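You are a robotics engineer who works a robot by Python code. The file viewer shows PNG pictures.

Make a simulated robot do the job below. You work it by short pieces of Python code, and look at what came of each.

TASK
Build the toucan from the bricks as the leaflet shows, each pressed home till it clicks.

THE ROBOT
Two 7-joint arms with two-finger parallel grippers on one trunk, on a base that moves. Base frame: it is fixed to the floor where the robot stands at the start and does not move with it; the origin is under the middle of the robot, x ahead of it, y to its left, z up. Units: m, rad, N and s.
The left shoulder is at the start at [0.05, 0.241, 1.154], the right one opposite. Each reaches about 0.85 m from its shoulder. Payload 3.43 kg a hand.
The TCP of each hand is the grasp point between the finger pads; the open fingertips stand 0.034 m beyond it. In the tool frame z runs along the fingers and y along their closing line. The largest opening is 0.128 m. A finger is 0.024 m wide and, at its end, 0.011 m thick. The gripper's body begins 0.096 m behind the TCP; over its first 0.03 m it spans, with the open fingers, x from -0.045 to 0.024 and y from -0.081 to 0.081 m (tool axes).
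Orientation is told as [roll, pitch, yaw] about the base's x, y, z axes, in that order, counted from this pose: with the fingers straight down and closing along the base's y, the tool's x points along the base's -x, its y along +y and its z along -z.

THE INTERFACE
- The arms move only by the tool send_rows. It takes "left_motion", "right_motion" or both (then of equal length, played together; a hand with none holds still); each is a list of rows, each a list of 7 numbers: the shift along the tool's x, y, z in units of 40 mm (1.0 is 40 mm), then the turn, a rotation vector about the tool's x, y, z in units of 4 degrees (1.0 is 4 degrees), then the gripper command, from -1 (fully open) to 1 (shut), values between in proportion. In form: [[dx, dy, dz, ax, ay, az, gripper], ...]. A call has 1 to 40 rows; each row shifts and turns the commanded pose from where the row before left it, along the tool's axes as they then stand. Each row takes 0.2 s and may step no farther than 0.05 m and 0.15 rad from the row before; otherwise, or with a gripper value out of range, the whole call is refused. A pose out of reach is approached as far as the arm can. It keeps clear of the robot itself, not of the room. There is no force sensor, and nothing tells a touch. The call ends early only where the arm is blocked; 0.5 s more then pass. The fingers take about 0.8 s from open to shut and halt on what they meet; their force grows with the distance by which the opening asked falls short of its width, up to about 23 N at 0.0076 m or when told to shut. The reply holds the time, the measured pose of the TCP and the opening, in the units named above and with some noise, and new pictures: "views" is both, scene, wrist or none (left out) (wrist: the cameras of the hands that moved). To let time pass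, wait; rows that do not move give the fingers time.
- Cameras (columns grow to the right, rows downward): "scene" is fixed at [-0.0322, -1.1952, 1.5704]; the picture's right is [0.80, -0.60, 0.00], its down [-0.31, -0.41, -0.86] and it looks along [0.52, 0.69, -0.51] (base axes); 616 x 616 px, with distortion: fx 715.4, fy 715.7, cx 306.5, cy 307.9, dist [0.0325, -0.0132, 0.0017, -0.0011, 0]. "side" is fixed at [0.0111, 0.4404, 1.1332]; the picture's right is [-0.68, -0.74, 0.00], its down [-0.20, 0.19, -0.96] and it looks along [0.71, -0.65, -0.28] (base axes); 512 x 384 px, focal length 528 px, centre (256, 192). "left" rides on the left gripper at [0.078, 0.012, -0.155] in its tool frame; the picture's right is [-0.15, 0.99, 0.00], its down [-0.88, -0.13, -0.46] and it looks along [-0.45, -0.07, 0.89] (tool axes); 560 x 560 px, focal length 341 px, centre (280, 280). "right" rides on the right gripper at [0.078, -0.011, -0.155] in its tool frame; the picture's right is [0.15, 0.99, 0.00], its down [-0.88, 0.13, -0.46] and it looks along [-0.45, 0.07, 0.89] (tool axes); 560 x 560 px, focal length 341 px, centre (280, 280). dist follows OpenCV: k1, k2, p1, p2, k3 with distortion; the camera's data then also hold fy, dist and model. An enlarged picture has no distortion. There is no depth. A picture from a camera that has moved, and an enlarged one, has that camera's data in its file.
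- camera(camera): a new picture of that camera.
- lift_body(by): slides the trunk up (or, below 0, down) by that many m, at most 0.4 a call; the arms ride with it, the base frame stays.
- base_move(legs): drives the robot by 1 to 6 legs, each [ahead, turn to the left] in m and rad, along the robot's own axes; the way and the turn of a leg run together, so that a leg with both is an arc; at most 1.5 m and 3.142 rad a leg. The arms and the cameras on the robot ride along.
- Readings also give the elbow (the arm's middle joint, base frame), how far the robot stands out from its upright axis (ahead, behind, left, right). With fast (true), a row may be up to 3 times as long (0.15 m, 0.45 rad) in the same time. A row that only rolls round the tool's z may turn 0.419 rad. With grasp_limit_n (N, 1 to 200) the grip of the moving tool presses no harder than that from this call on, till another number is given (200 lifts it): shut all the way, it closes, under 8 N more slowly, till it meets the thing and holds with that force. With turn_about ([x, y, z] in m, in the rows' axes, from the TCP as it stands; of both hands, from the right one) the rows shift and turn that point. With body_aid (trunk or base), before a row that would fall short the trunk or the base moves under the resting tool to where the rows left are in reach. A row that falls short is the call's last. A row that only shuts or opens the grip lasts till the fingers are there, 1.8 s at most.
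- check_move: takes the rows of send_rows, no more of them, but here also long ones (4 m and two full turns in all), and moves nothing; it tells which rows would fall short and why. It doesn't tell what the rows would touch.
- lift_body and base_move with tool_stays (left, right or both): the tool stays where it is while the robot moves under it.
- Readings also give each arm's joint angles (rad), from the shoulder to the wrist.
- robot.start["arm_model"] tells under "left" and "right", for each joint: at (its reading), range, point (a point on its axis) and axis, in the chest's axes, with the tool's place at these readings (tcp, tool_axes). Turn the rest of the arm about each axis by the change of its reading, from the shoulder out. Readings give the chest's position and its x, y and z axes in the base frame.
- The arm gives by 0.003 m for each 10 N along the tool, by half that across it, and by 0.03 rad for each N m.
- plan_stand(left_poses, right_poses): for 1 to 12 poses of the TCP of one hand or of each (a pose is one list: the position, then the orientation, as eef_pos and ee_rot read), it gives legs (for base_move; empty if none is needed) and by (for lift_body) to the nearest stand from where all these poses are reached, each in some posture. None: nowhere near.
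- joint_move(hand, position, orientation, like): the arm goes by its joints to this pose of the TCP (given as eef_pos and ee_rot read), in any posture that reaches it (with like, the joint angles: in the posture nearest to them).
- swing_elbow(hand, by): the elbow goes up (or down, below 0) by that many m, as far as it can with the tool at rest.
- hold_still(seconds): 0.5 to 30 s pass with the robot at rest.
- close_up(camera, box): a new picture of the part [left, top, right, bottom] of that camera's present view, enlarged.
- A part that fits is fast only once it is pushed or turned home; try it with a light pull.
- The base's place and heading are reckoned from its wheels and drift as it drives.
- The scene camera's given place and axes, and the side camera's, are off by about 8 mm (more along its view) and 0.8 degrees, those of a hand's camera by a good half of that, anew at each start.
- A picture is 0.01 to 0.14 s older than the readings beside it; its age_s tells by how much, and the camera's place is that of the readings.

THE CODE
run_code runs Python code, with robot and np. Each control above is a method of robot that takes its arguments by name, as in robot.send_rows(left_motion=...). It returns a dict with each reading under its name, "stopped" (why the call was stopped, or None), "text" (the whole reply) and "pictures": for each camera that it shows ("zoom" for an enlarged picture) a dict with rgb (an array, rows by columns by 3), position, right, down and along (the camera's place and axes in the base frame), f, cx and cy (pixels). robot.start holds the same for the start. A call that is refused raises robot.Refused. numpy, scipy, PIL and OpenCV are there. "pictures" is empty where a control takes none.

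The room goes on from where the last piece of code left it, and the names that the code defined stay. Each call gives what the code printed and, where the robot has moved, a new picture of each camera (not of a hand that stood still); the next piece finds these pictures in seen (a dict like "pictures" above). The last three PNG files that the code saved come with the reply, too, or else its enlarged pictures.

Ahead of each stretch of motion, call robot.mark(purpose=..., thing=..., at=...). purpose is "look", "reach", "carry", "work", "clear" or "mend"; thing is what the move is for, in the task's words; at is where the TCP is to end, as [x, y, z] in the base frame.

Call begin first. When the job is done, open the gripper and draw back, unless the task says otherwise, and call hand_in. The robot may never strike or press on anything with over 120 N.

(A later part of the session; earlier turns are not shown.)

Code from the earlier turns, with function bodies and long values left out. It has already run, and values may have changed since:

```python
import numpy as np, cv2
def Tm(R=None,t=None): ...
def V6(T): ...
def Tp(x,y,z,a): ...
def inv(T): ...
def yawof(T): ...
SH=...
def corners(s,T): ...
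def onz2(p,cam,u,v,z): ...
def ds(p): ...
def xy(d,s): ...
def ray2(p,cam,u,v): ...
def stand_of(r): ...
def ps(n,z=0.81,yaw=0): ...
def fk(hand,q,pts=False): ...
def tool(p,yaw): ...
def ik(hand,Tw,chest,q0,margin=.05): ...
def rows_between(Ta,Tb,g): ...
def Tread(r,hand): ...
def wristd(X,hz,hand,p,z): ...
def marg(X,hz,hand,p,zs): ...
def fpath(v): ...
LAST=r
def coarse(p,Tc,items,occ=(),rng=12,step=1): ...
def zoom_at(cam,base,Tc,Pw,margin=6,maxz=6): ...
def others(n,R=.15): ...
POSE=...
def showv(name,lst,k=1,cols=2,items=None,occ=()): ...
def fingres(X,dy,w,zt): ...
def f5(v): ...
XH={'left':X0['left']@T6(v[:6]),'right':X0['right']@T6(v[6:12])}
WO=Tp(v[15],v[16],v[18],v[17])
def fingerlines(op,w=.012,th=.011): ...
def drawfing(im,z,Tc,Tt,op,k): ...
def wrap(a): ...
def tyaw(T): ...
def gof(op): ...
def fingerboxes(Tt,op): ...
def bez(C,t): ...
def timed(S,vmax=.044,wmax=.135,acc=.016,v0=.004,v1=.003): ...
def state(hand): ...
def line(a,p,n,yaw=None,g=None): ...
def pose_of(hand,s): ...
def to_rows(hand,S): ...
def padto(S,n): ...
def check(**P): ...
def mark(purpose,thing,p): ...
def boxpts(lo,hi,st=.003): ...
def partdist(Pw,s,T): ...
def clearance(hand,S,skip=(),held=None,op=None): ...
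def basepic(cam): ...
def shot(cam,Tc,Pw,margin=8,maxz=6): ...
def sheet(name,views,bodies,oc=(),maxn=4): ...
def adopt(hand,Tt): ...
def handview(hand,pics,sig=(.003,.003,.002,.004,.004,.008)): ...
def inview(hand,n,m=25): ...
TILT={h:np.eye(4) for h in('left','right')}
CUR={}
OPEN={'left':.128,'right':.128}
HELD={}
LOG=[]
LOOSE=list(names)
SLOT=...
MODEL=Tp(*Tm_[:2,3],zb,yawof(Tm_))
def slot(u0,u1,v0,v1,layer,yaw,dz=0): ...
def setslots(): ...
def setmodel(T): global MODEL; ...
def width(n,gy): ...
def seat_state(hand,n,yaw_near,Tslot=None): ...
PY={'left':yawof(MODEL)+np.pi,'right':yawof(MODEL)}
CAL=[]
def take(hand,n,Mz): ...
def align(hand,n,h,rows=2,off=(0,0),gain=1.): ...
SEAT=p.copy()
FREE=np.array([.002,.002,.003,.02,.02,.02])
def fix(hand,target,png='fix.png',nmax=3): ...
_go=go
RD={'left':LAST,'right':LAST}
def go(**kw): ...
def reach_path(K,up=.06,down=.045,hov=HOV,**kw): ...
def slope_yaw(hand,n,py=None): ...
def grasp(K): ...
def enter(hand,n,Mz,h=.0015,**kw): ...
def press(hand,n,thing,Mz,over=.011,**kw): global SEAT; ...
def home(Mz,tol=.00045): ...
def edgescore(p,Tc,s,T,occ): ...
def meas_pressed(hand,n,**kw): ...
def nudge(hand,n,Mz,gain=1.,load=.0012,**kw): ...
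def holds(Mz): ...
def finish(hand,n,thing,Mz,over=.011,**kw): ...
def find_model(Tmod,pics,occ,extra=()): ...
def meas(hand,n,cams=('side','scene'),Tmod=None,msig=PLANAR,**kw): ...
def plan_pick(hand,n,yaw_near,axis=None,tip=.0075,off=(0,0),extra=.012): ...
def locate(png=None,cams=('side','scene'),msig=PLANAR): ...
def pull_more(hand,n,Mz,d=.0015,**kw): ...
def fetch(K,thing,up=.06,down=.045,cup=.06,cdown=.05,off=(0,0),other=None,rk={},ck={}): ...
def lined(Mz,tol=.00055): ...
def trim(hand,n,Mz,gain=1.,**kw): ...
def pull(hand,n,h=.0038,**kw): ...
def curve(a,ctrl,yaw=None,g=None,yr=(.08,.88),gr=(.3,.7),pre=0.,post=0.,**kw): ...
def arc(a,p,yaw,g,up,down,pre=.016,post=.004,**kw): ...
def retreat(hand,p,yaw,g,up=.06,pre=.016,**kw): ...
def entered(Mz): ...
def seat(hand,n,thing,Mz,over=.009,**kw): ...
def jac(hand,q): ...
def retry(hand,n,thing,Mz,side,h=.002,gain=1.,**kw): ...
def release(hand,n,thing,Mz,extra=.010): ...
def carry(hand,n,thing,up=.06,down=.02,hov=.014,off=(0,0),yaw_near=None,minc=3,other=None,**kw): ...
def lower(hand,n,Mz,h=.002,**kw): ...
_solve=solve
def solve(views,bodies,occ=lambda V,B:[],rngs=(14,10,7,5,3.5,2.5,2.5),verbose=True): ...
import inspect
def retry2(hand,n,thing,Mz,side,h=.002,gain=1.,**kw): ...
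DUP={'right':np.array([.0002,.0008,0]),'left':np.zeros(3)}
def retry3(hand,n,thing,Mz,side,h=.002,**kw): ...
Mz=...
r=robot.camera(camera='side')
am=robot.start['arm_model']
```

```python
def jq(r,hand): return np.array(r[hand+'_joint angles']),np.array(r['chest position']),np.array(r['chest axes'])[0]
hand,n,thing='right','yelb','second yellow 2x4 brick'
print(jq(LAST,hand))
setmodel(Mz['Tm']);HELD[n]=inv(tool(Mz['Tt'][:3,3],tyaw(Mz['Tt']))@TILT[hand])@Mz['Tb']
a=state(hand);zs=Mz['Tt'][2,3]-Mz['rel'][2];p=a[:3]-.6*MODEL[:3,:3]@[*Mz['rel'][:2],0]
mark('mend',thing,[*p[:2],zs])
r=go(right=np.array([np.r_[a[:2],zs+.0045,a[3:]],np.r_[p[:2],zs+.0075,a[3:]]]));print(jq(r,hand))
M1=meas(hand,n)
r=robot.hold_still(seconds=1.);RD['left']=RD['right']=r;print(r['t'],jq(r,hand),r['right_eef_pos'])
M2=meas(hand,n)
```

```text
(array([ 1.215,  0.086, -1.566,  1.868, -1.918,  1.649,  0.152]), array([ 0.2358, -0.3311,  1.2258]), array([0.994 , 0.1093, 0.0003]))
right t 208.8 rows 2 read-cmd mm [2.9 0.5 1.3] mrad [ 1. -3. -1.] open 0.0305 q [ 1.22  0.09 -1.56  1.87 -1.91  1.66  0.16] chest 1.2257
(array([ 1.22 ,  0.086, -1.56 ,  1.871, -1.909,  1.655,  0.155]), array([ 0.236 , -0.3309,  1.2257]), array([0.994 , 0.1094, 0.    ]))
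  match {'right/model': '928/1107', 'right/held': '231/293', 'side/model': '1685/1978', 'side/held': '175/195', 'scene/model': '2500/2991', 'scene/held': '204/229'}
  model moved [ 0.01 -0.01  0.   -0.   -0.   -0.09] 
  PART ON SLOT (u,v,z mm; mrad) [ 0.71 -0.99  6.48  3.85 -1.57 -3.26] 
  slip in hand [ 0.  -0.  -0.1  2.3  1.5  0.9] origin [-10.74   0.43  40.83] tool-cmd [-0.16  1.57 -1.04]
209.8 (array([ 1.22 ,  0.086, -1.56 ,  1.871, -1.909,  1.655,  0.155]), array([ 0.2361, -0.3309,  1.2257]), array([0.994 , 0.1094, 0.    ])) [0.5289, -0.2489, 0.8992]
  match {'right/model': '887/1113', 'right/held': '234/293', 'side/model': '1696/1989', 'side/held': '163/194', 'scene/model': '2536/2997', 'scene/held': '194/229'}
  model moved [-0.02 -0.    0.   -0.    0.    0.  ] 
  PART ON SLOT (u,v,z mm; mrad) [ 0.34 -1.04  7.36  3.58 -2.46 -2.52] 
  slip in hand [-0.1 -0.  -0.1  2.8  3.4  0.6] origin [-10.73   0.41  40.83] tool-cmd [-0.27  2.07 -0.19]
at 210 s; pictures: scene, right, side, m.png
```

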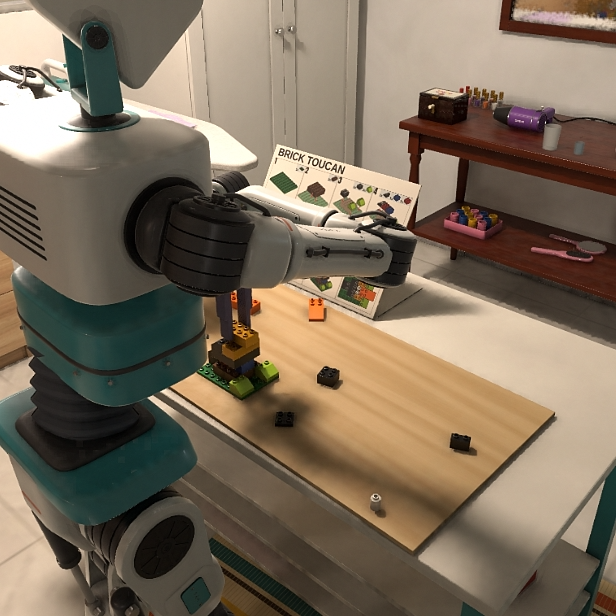

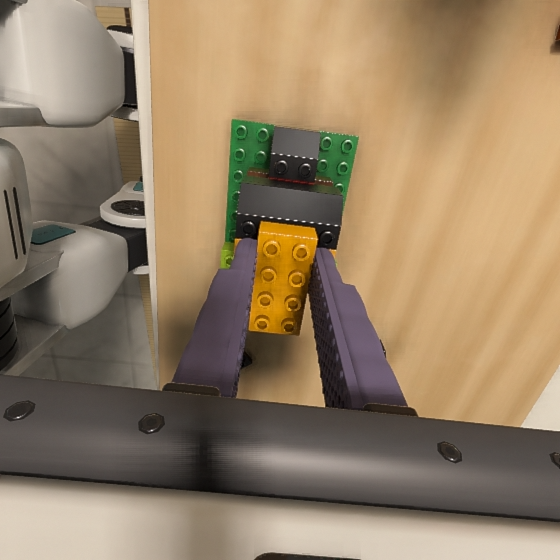

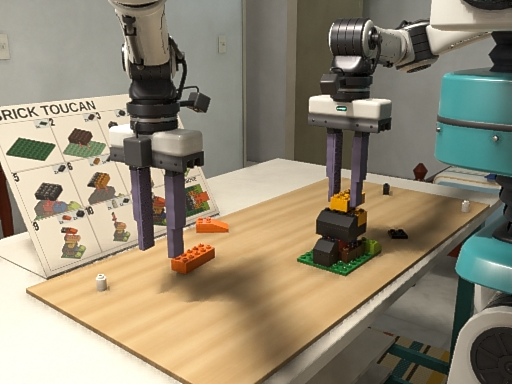

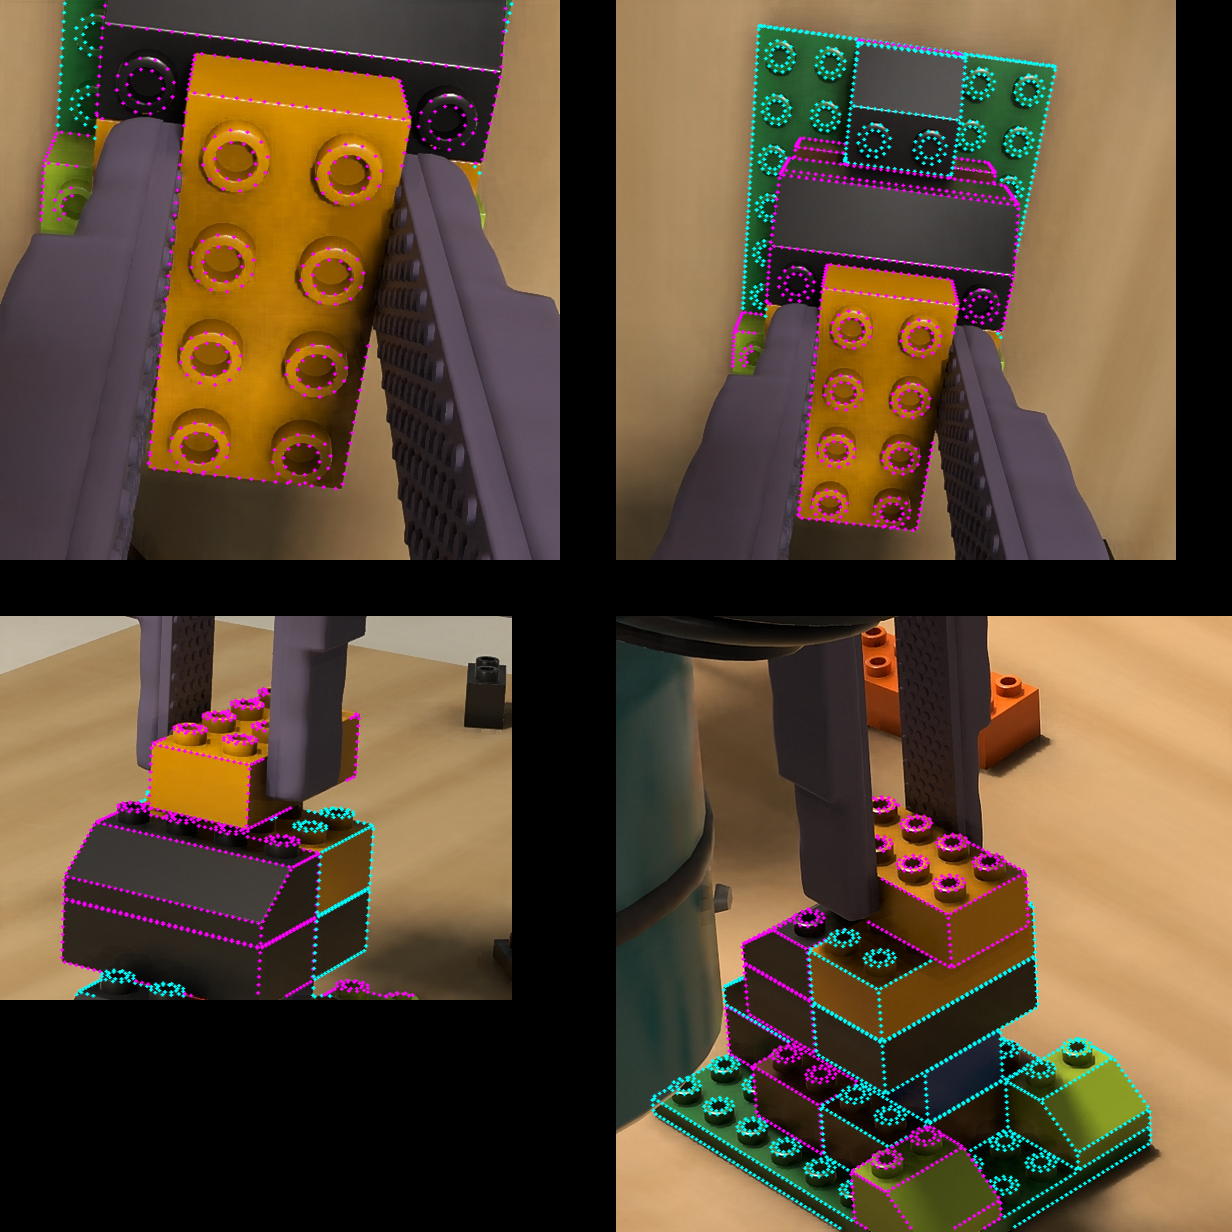

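```python
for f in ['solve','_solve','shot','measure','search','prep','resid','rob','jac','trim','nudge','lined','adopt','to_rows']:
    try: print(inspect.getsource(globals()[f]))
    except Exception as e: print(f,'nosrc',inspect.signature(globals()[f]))
for M in (M1,M2):
    print(M['V']['right']['T'].round(4),(V6(inv(M['V']['right']['prior'])@M['V']['right']['T'])*1e3).round(2))
```

```text
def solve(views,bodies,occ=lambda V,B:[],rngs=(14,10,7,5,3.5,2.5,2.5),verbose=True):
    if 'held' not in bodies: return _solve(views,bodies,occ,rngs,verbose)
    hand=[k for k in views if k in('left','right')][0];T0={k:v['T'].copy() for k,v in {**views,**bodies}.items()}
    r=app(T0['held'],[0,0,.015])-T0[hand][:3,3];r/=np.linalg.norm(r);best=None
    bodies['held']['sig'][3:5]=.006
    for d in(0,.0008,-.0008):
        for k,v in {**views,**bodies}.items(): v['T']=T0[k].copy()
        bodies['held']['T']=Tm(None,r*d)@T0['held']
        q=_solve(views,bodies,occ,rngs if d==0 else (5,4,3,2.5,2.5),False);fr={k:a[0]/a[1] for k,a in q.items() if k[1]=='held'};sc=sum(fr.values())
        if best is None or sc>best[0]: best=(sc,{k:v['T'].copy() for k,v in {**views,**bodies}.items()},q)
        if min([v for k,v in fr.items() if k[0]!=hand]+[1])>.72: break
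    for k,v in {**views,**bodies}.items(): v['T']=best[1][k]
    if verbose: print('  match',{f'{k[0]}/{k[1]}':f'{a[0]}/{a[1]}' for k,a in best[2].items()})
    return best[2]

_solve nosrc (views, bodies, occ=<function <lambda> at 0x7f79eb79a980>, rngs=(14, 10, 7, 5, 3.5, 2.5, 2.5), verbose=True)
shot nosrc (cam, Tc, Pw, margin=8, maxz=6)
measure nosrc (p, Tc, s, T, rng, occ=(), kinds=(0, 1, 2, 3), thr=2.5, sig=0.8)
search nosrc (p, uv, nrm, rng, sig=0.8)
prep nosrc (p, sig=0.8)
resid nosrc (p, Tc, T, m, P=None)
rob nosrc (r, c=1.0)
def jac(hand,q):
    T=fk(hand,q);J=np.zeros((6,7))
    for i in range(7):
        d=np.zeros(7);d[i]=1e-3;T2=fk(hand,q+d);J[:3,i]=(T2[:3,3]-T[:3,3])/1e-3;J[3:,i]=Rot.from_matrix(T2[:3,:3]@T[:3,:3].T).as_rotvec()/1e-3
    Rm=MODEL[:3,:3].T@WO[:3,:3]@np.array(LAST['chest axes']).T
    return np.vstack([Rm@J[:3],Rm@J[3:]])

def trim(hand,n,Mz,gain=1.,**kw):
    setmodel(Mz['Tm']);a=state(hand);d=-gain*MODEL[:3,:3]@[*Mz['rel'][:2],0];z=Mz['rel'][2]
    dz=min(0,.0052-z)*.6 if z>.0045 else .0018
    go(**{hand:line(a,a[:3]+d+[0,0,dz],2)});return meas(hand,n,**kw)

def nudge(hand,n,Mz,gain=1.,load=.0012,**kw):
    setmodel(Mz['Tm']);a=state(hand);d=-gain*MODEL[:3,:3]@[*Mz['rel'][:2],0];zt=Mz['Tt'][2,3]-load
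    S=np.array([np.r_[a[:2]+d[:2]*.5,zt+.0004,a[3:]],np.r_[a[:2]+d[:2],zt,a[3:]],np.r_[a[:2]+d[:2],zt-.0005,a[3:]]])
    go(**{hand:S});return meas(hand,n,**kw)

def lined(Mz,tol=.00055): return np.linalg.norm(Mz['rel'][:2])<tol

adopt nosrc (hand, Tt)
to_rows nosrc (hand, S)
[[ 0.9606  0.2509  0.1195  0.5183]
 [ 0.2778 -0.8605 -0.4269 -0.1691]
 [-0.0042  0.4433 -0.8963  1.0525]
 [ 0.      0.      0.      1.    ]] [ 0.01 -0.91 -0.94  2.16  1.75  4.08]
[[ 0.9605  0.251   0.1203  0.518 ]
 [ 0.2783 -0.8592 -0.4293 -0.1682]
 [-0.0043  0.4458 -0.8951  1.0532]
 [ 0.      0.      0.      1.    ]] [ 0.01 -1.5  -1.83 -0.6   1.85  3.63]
at 210 s; pictures: none, as the robot has not moved
```

```python
import time,copy
def occf(hand,n):
    def oc(V,B):
        return sum([fingerboxes(V[h]['T']@inv(XH[h]) if h in V else CUR[h],OPEN[h]) for h in('left','right')],[])+[(SH[k],POSE[k]) for k in LOOSE if np.linalg.norm(POSE[k][:2,3]-MODEL[:2,3])<.17]
    return oc
def relof(n,B): return V6(inv(Tp(*SLOT[n][:3,3],0))@inv(B['model']['T'])@B['held']['T']@Tm(SLOT[n][:3,:3].T))
for M in (M1,M2):
    V,B=M['V'],M['B']
    for i in range(4):
        t0=time.time();q=_solve(V,B,occf(hand,n),(3.5,2.5,2.5),False);print((relof(n,B)*1e3).round(2),(V6(inv(V['right']['prior'])@V['right']['T'])*1e3).round(2),list(q.values()),round(time.time()-t0,1))
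    print()
import dis
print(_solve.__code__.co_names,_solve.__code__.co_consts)
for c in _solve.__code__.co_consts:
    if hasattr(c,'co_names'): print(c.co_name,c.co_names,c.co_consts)
```

```text
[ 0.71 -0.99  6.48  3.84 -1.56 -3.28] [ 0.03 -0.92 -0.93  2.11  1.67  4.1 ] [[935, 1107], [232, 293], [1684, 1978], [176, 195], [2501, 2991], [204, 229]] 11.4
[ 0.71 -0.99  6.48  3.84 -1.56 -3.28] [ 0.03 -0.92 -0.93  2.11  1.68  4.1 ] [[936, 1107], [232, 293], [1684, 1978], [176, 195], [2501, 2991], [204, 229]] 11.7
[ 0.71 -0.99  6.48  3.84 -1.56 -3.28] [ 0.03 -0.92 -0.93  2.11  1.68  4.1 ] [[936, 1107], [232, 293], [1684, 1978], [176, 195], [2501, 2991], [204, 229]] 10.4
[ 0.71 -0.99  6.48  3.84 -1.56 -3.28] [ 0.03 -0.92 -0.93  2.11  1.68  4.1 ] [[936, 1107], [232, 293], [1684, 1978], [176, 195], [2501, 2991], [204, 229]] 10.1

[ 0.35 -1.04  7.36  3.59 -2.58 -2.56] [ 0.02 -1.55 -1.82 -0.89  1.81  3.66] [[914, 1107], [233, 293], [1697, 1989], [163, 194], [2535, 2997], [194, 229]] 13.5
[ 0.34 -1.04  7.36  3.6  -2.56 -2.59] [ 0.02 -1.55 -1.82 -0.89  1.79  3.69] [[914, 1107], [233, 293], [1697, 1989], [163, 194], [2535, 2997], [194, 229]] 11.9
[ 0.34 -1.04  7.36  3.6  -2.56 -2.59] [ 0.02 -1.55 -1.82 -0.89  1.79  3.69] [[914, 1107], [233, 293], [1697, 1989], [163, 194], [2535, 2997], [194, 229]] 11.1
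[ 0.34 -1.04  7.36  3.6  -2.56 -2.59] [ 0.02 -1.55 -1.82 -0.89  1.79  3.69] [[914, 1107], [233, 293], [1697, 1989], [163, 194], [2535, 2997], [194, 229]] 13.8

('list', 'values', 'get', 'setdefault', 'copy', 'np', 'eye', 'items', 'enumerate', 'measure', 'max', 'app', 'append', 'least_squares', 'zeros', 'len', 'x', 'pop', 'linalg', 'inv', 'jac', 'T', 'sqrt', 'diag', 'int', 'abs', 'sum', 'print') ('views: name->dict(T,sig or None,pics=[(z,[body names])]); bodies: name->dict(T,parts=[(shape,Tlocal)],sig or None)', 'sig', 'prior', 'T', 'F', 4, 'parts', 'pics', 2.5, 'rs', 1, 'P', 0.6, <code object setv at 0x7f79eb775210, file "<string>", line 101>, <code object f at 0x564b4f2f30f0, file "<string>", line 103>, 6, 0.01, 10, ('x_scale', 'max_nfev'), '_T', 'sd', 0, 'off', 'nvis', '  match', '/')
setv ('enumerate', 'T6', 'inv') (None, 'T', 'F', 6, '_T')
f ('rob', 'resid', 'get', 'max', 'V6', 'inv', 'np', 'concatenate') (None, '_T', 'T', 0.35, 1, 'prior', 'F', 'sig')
at 210 s; pictures: none, as the robot has not moved
```

```python
for i in range(2): M3=meas(hand,n)
r=robot.close_up(camera='right',box=[200,200,360,360]);print({k:v for k,v in r['pictures']['zoom'].items() if k!='rgb'});print(r['text'])
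for M in (M1,M2): print([[z.get('age_s') for z,_ in v['pics']] for v in M['V'].values()])
```

```text
match {'right/model': '902/1113', 'right/held': '234/293', 'side/model': '1703/1989', 'side/held': '161/194', 'scene/model': '2525/2997', 'scene/held': '198/229'}
  model moved [-0.03 -0.    0.   -0.    0.    0.01] 
  PART ON SLOT (u,v,z mm; mrad) [ 0.35 -1.04  7.36  3.59 -2.57 -2.53] 
  slip in hand [-0.1 -0.  -0.1  2.8  3.3  0.6] origin [-10.73   0.41  40.84] tool-cmd [-0.28  2.06 -0.18]
  match {'right/model': '892/1113', 'right/held': '234/293', 'side/model': '1693/1989', 'side/held': '161/194', 'scene/model': '2531/2997', 'scene/held': '195/229'}
  model moved [-0.02 -0.    0.   -0.    0.    0.  ] 
  PART ON SLOT (u,v,z mm; mrad) [ 0.35 -1.04  7.36  3.59 -2.56 -2.5 ] 
  slip in hand [-0.1 -0.  -0.1  2.9  3.2  0.6] origin [-10.73   0.41  40.84] tool-cmd [-0.28  2.06 -0.17]
{'position': array([ 0.5068, -0.1742,  1.0549]), 'right': array([ 0.9552,  0.2962, -0.0014]), 'down': array([ 0.264 , -0.8497,  0.4564]), 'along': array([ 0.134 , -0.4363, -0.8898]), 'f': 1192.4, 'cx': 280.0, 'cy': 280.0, 'age_s': 0.127}
3.50 times; it has an f, cx and cy of its own
[[0.131, 0.131], [0.125, 0.125], [0.133, 0.133]]
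[[0.127, 0.127], [0.121, 0.121], [0.129, 0.129]]
at 210 s; pictures: m.png
```

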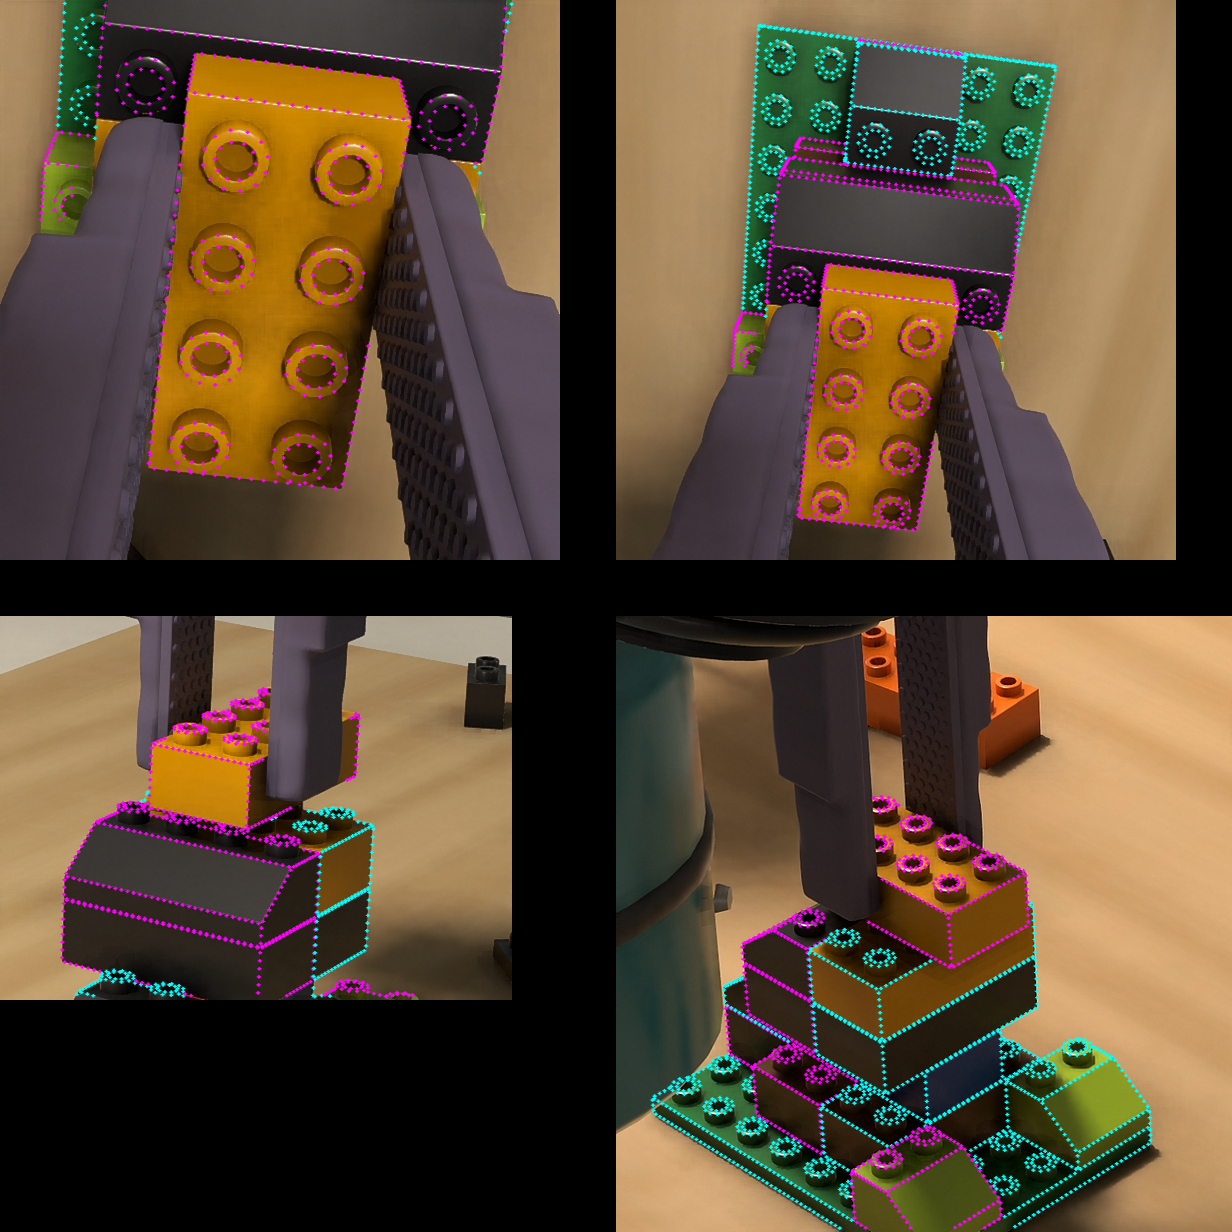

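```python
def still(S): S=np.array(S);return np.vstack([S,S[-1:]])
a=state(hand);p=a[:3]+MODEL[:3,:3]@[-.0003,.00065,0]
r=go(right=still([np.r_[p[:2],zs+.0055,a[3:]],np.r_[p[:2],zs+.002,a[3:]]]));print(jq(r,hand))
Mz=meas(hand,n);print(entered(Mz))
```

```text
right t 210.5 rows 3 read-cmd mm [ 3.7  1.8 -2.1] mrad [ 1. -3. -1.] open 0.0305 q [ 1.22  0.09 -1.57  1.86 -1.92  1.65  0.15] chest 1.2258
(array([ 1.215,  0.086, -1.566,  1.862, -1.916,  1.648,  0.148]), array([ 0.2358, -0.3309,  1.2258]), array([0.994 , 0.1094, 0.0002]))
  match {'right/model': '910/1086', 'right/held': '234/293', 'side/model': '1673/1988', 'side/held': '172/194', 'scene/model': '2540/2933', 'scene/held': '202/229'}
  model moved [ 0.3  -0.13  0.   -0.   -0.   -3.56] 
  PART ON SLOT (u,v,z mm; mrad) [-0.3   0.18  3.5   3.62 -3.53  1.16] 
  slip in hand [-0.  -0.  -0.1  2.8  2.5  0.9] origin [-10.73   0.42  40.83] tool-cmd [0.1  2.16 1.45]
True
at 211 s; pictures: scene, right, side, m.png
```

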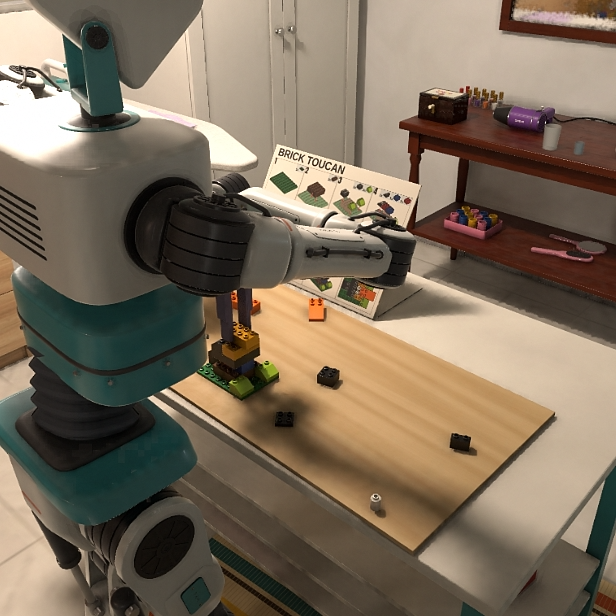

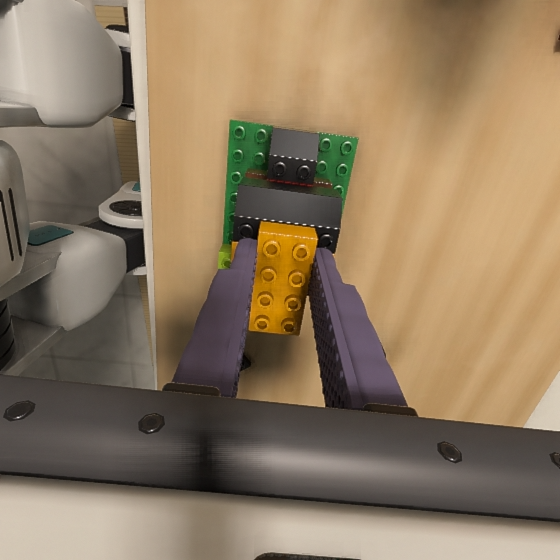

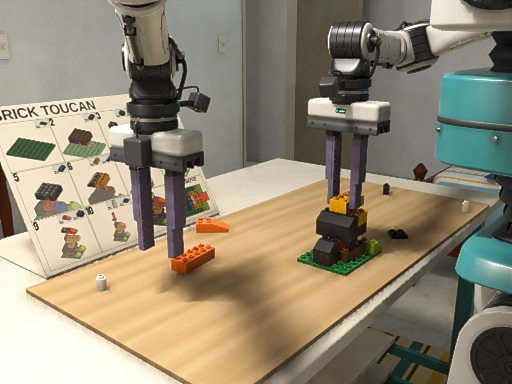

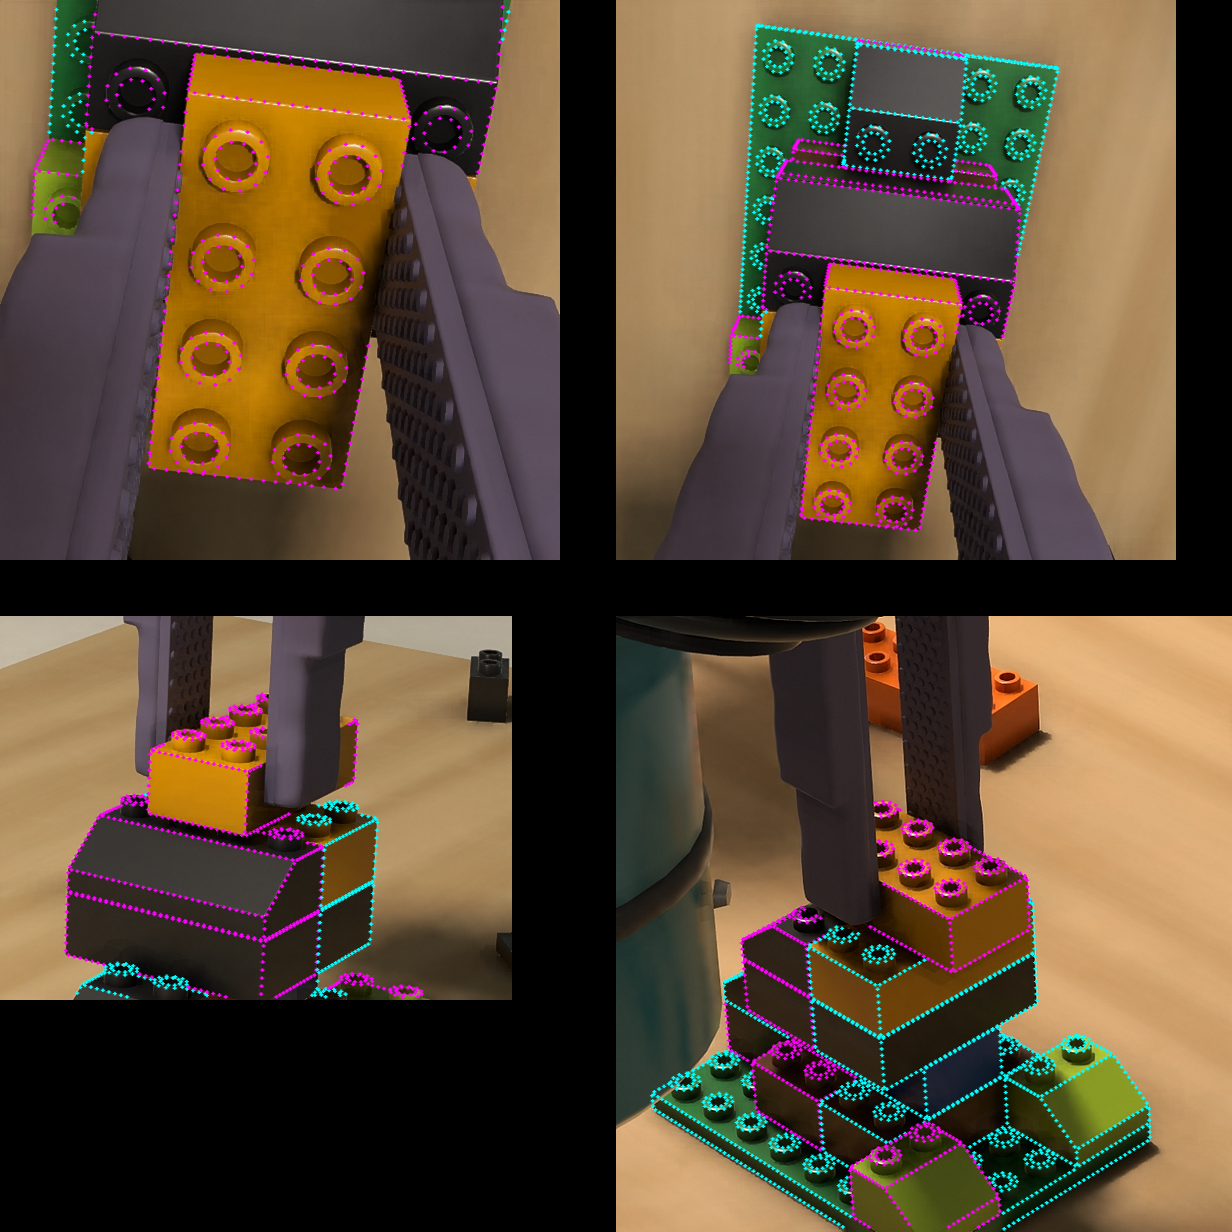

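```python
def pull(hand,n,h=.0033,**kw):
    a=state(hand);go(**{hand:still(line(a,[*a[:2],SEAT[2]+h],3))})
    h2=np.clip((WO@Tread(RD[hand],hand))[2,3]-SEAT[2],.001,h)
    return meas(hand,n,Tmod=Tm(None,[0,0,h2])@MODEL,msig=FREE,**kw)
Mz,ok=finish('right','yelb','second yellow 2x4 brick',Mz,.010);print(ok)
```

```text
(resting on the studs)
  tool-cmd [0.1  2.16 1.45]
right t 211.5 rows 4 read-cmd mm [  3.4   0.4 -10.2] mrad [-2.  1. -1.] open 0.0305 q [ 1.21  0.09 -1.57  1.86 -1.93  1.64  0.14] chest 1.2253
  match {'right/model': '891/1040', 'right/held': '238/293', 'side/model': '1718/2036', 'side/held': '165/191', 'scene/model': '2560/2918', 'scene/held': '195/229'}
  model moved [-0.06 -0.    0.   -0.   -0.   -0.04] 
  PART ON SLOT (u,v,z mm; mrad) [-0.3   0.21 -0.01  6.72 -0.46  1.45] 
  slip in hand [-0.  -0.  -0.   2.9  1.6  0.1] origin [-10.69   0.42  40.8 ] tool-cmd [0.01 2.08 9.98]
right t 212.6 rows 4 read-cmd mm [ 3.   0.5 -1.3] mrad [ 2. -2.  1.] open 0.0305 q [ 1.22  0.08 -1.57  1.87 -1.92  1.65  0.15] chest 1.2248
  match {'right/model': '848/1041', 'right/held': '231/293', 'side/model': '1727/2028', 'side/held': '171/191', 'scene/model': '2526/2949', 'scene/held': '198/229'}
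  model moved [ 0.36 -1.66  3.52 -6.07 -2.44 -1.77] 
  PART ON SLOT (u,v,z mm; mrad) [-0.28  0.17  0.01  8.44  0.2   1.54] 
  slip in hand [-0.   0.   0.   3.3  0.8  0.8] origin [-10.72   0.41  40.84] tool-cmd [0.36 2.29 0.29]
HOLDS
True
at 213 s; pictures: scene, side, m.png
```

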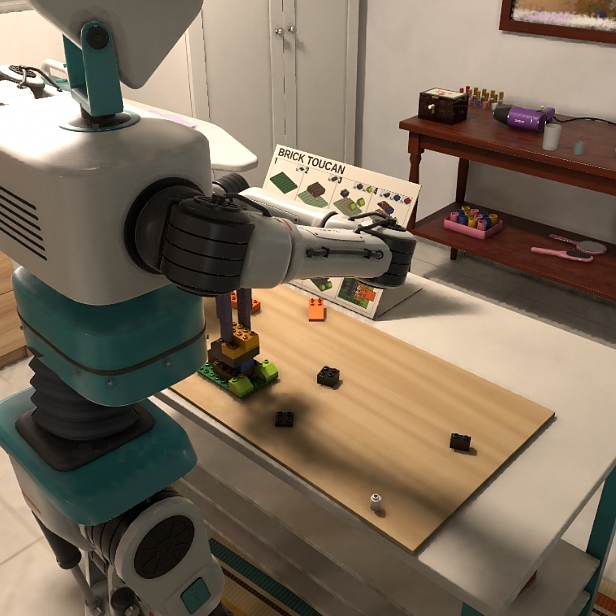

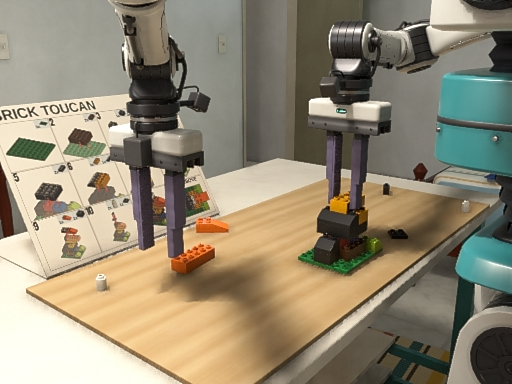

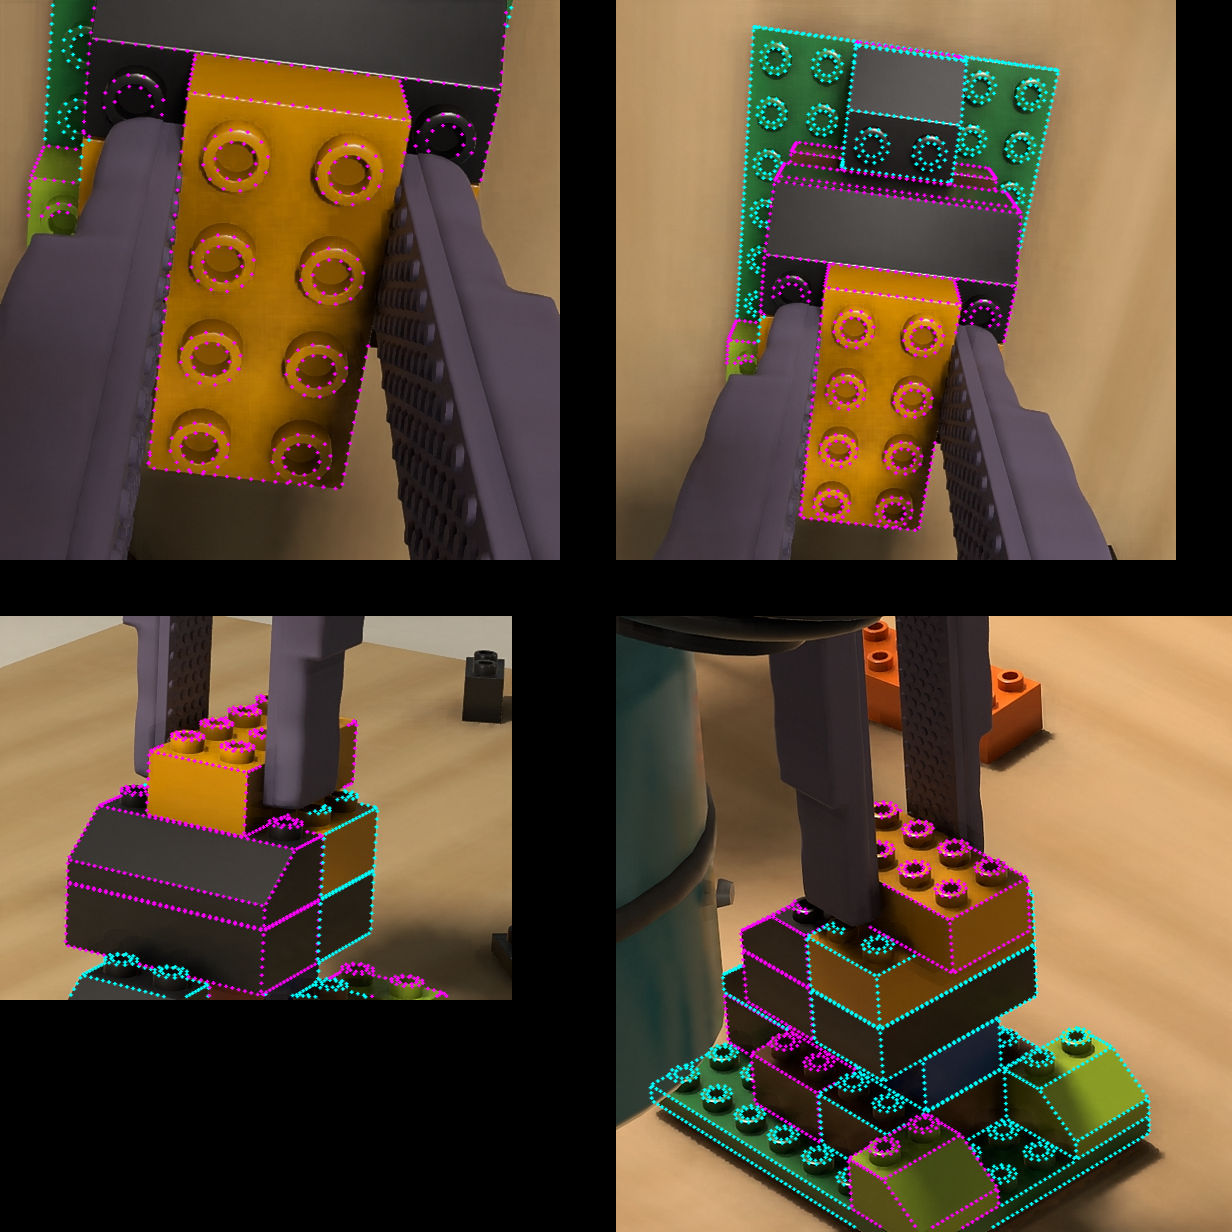

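```python
release('right','yelb','second yellow 2x4 brick',Mz)
def carry(hand,n,thing,up=.06,down=.02,hov=.014,off=(0,0),yaw_near=None,minc=3,other=None,**kw):
    p,y=seat_state(hand,n,PY[hand] if yaw_near is None else yaw_near)
    o=MODEL[:3,:3]@[*off,0];ph=p+[0,0,hov]+o;a=state(hand)
    S=arc(a,ph+o+[0,0,.013],y,1,up,down,**{**dict(yr=(.15,.88),v1=.008,post=.002),**kw})
    S=still(np.vstack([S,np.r_[ph+[0,0,.008],y,1],np.r_[ph,y,1]]))
    c=clearance(hand,S,held=n,op=OPEN[hand]);ck=check(**{hand:S},**(other or {}));print(len(S),ck,c,'turn',round(np.degrees(y-a[3])))
    bad={k:v for k,v in c.items() if v[0]<minc}
    if 'every row' not in ck or bad: raise RuntimeError(f'not clear {bad}')
    mark('carry',thing,p);go(**{hand:S},**(other or {}))
def fetch(K,thing,up=.06,down=.045,cup=.06,cdown=.05,off=(0,0),other=None,rk={},ck={}):
    hand,n=K['hand'],K['n'];S=still(reach_path(K,up=up,down=down,**rk));t=check(**{hand:S},**(other or {}));assert 'every row' in t,t
    c=clearance(hand,S);bad={k:v for k,v in c.items() if v[0]<(1. if v[1]<=2 else 4)};assert not bad,bad
    mark('reach',thing,K['p']);go(**{hand:S},**(other or {}))
    fix(hand,n);grasp(K);carry(hand,n,thing,up=cup,down=cdown,off=off,**ck);return meas(hand,n)
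BIAS={'right':np.array([-.00025,.00018]),'left':np.zeros(2)}
def near(hand,n,Mz,z=.0068,aim=(0,0),**kw):
    take(hand,n,Mz);a=state(hand);p,y=seat_state(hand,n,a[3]);p=p+MODEL[:3,:3]@[*(BIAS[hand]+aim),0]
    r=go(**{hand:still([np.r_[p[:2],p[2]+.5*(z+Mz['rel'][2]),y,1],np.r_[p[:2],p[2]+z,y,1]])});print('  ',jq(r,hand)[0]);return meas(hand,n,**kw)
def land(hand,n,Mz,gain=.85,h=.002,dead=.00015,**kw):
    setmodel(Mz['Tm']);HELD[n]=inv(tool(Mz['Tt'][:3,3],tyaw(Mz['Tt']))@TILT[hand])@Mz['Tb']
    a=state(hand);e=Mz['rel'][:2]-BIAS[hand];e=np.where(abs(e)<dead,0,e);p=a[:3]-gain*MODEL[:3,:3]@[*e,0];zs=a[2]-Mz['rel'][2]
    print('  trim',(-gain*e*1e3).round(2))
    r=go(**{hand:still([np.r_[p[:2],zs+max(.0052,Mz['rel'][2]-.002),a[3:]],np.r_[p[:2],zs+h,a[3:]]])});print('  ',jq(r,hand)[0]);return meas(hand,n,**kw)
def entered(Mz,hand='right'): return np.abs(Mz['rel'][:2]-BIAS[hand]).max()<.00045 and Mz['rel'][2]<.00385
def home(Mz,tol=.00045): return np.abs(Mz['rel'][:2]).max()<.0007 and Mz['rel'][2]<tol
K=plan_pick('right','bk12',-120,0,tip=.008);print(K,np.degrees(K['yaw']),np.degrees(yawof(POSE['bk12'])))
S=reach_path(K,up=.04,down=.05);print(check(right=S))
```

```text
located: moved [-0.07 -0.76 -0.   -0.   -0.   -1.59] at [ 0.4988 -0.3177] [[1432, 1708], [1478, 1716]]
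{'n': 'bk12', 'hand': 'right', 'p': array([ 0.7189, -0.6349,  0.8134]), 'yaw': np.float64(-2.548140360545068), 'g': 0.32222772269880007, 'w': np.float64(0.03137742574727679)} -145.9976882661763 34.00231173382368
right bk12 16 turn -64 path {'yela': (2.0, 0), 'yelb': (5.0, 1), 'bksl4': (2.0, 0), 'bk12': (12.0, 16)}
   at grasp {'bk12': (6.3, 0)}
every row is in reach
at 214 s; pictures: scene, right, side, 1113_zoom.png, 1114_zoom.png
```

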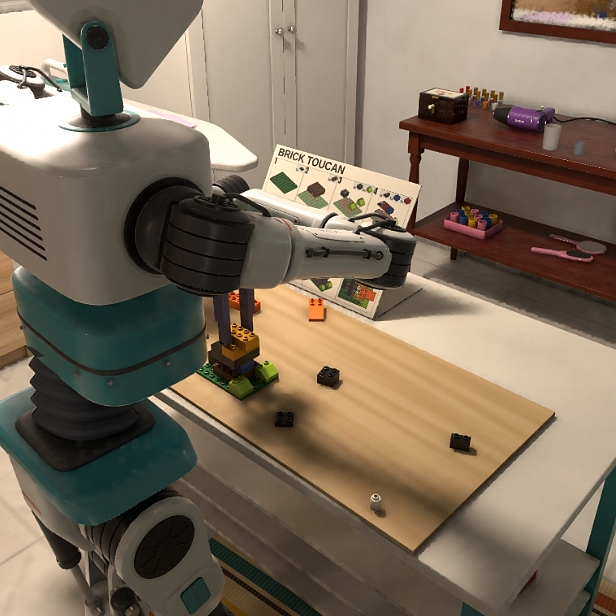

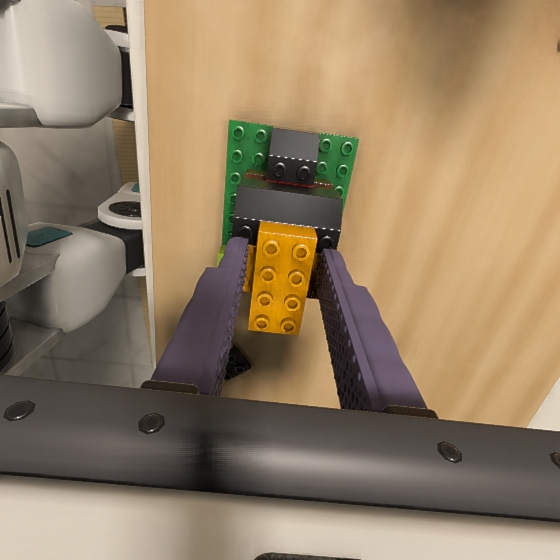

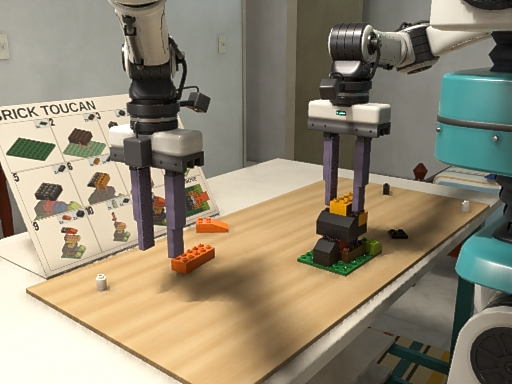

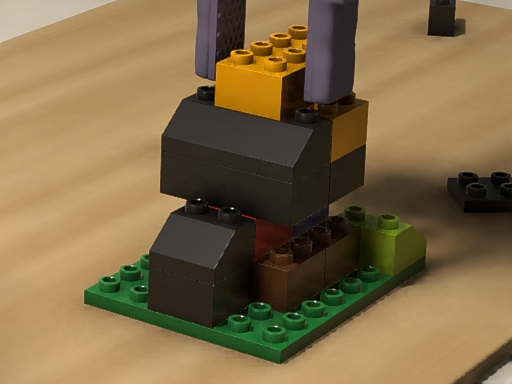

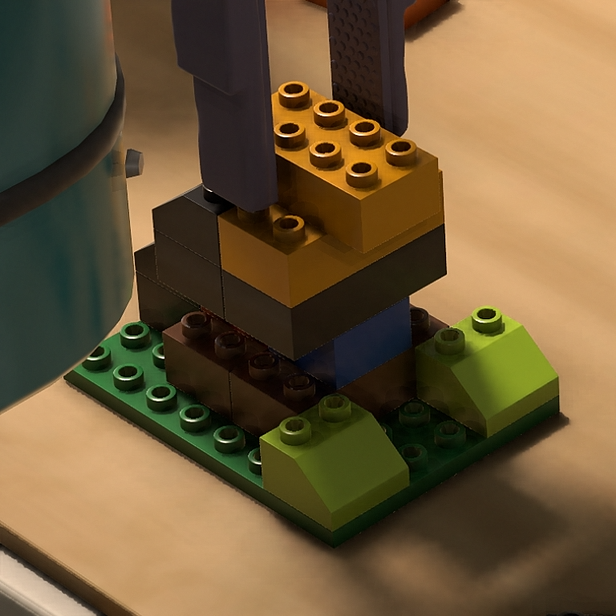

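```python
Mz=fetch(K,'black 1x2 brick',up=.045,down=.05,cup=.11,cdown=.02,off=(.005,0))
```

```text
right bk12 16 turn -64 path {'yela': (2.0, 0), 'yelb': (5.2, 0), 'bksl4': (2.0, 0), 'bk12': (12.0, 16)}
   at grasp {'bk12': (6.3, 0)}
right t 217.8 rows 17 read-cmd mm [ 0.9  0.1 -1.8] mrad [ 4. -0. -1.] open 0.0427 q [ 1.04  1.1  -1.37  1.7  -1.84  1.33  0.12] chest 1.2249
  match {'right/bk12': '108/129'}
  tool seen-cmd mm [-0.54  0.01 -0.89] mrad [-0.   0.3  0.5]
right t 219.9 rows 1 read-cmd mm [ 1.3 -1.   0.6] mrad [ 4.  2. -1.] open 0.0308 q [ 1.    1.07 -1.38  1.65 -1.87  1.28  0.11] chest 1.2249
18 every row is in reach {'yelb': (9.8, 17)} turn 65
right t 223.7 rows 18 read-cmd mm [3.7 0.3 0.3] mrad [1. 0. 0.] open 0.0308 q [ 1.26  0.04 -1.52  1.86 -1.86  1.69  0.17] chest 1.2246
  match {'right/model': '1187/1397', 'right/held': '86/114', 'side/model': '1648/1965', 'side/held': '64/81', 'scene/model': '2663/3094', 'scene/held': '61/70'}
  model moved [-0.03  0.05  0.   -0.   -0.    0.02] 
  PART ON SLOT (u,v,z mm; mrad) [ 2.58 -0.08 14.16  4.37  3.74 -0.96] 
  slip in hand [-0.4  0.3 -1.   0.6 -1.2 -0.8] origin [-0.47  0.28 41.  ] tool-cmd [-0.91  2.61 -0.84]
at 224 s; pictures: scene, right, side, fix.png, m.png
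```

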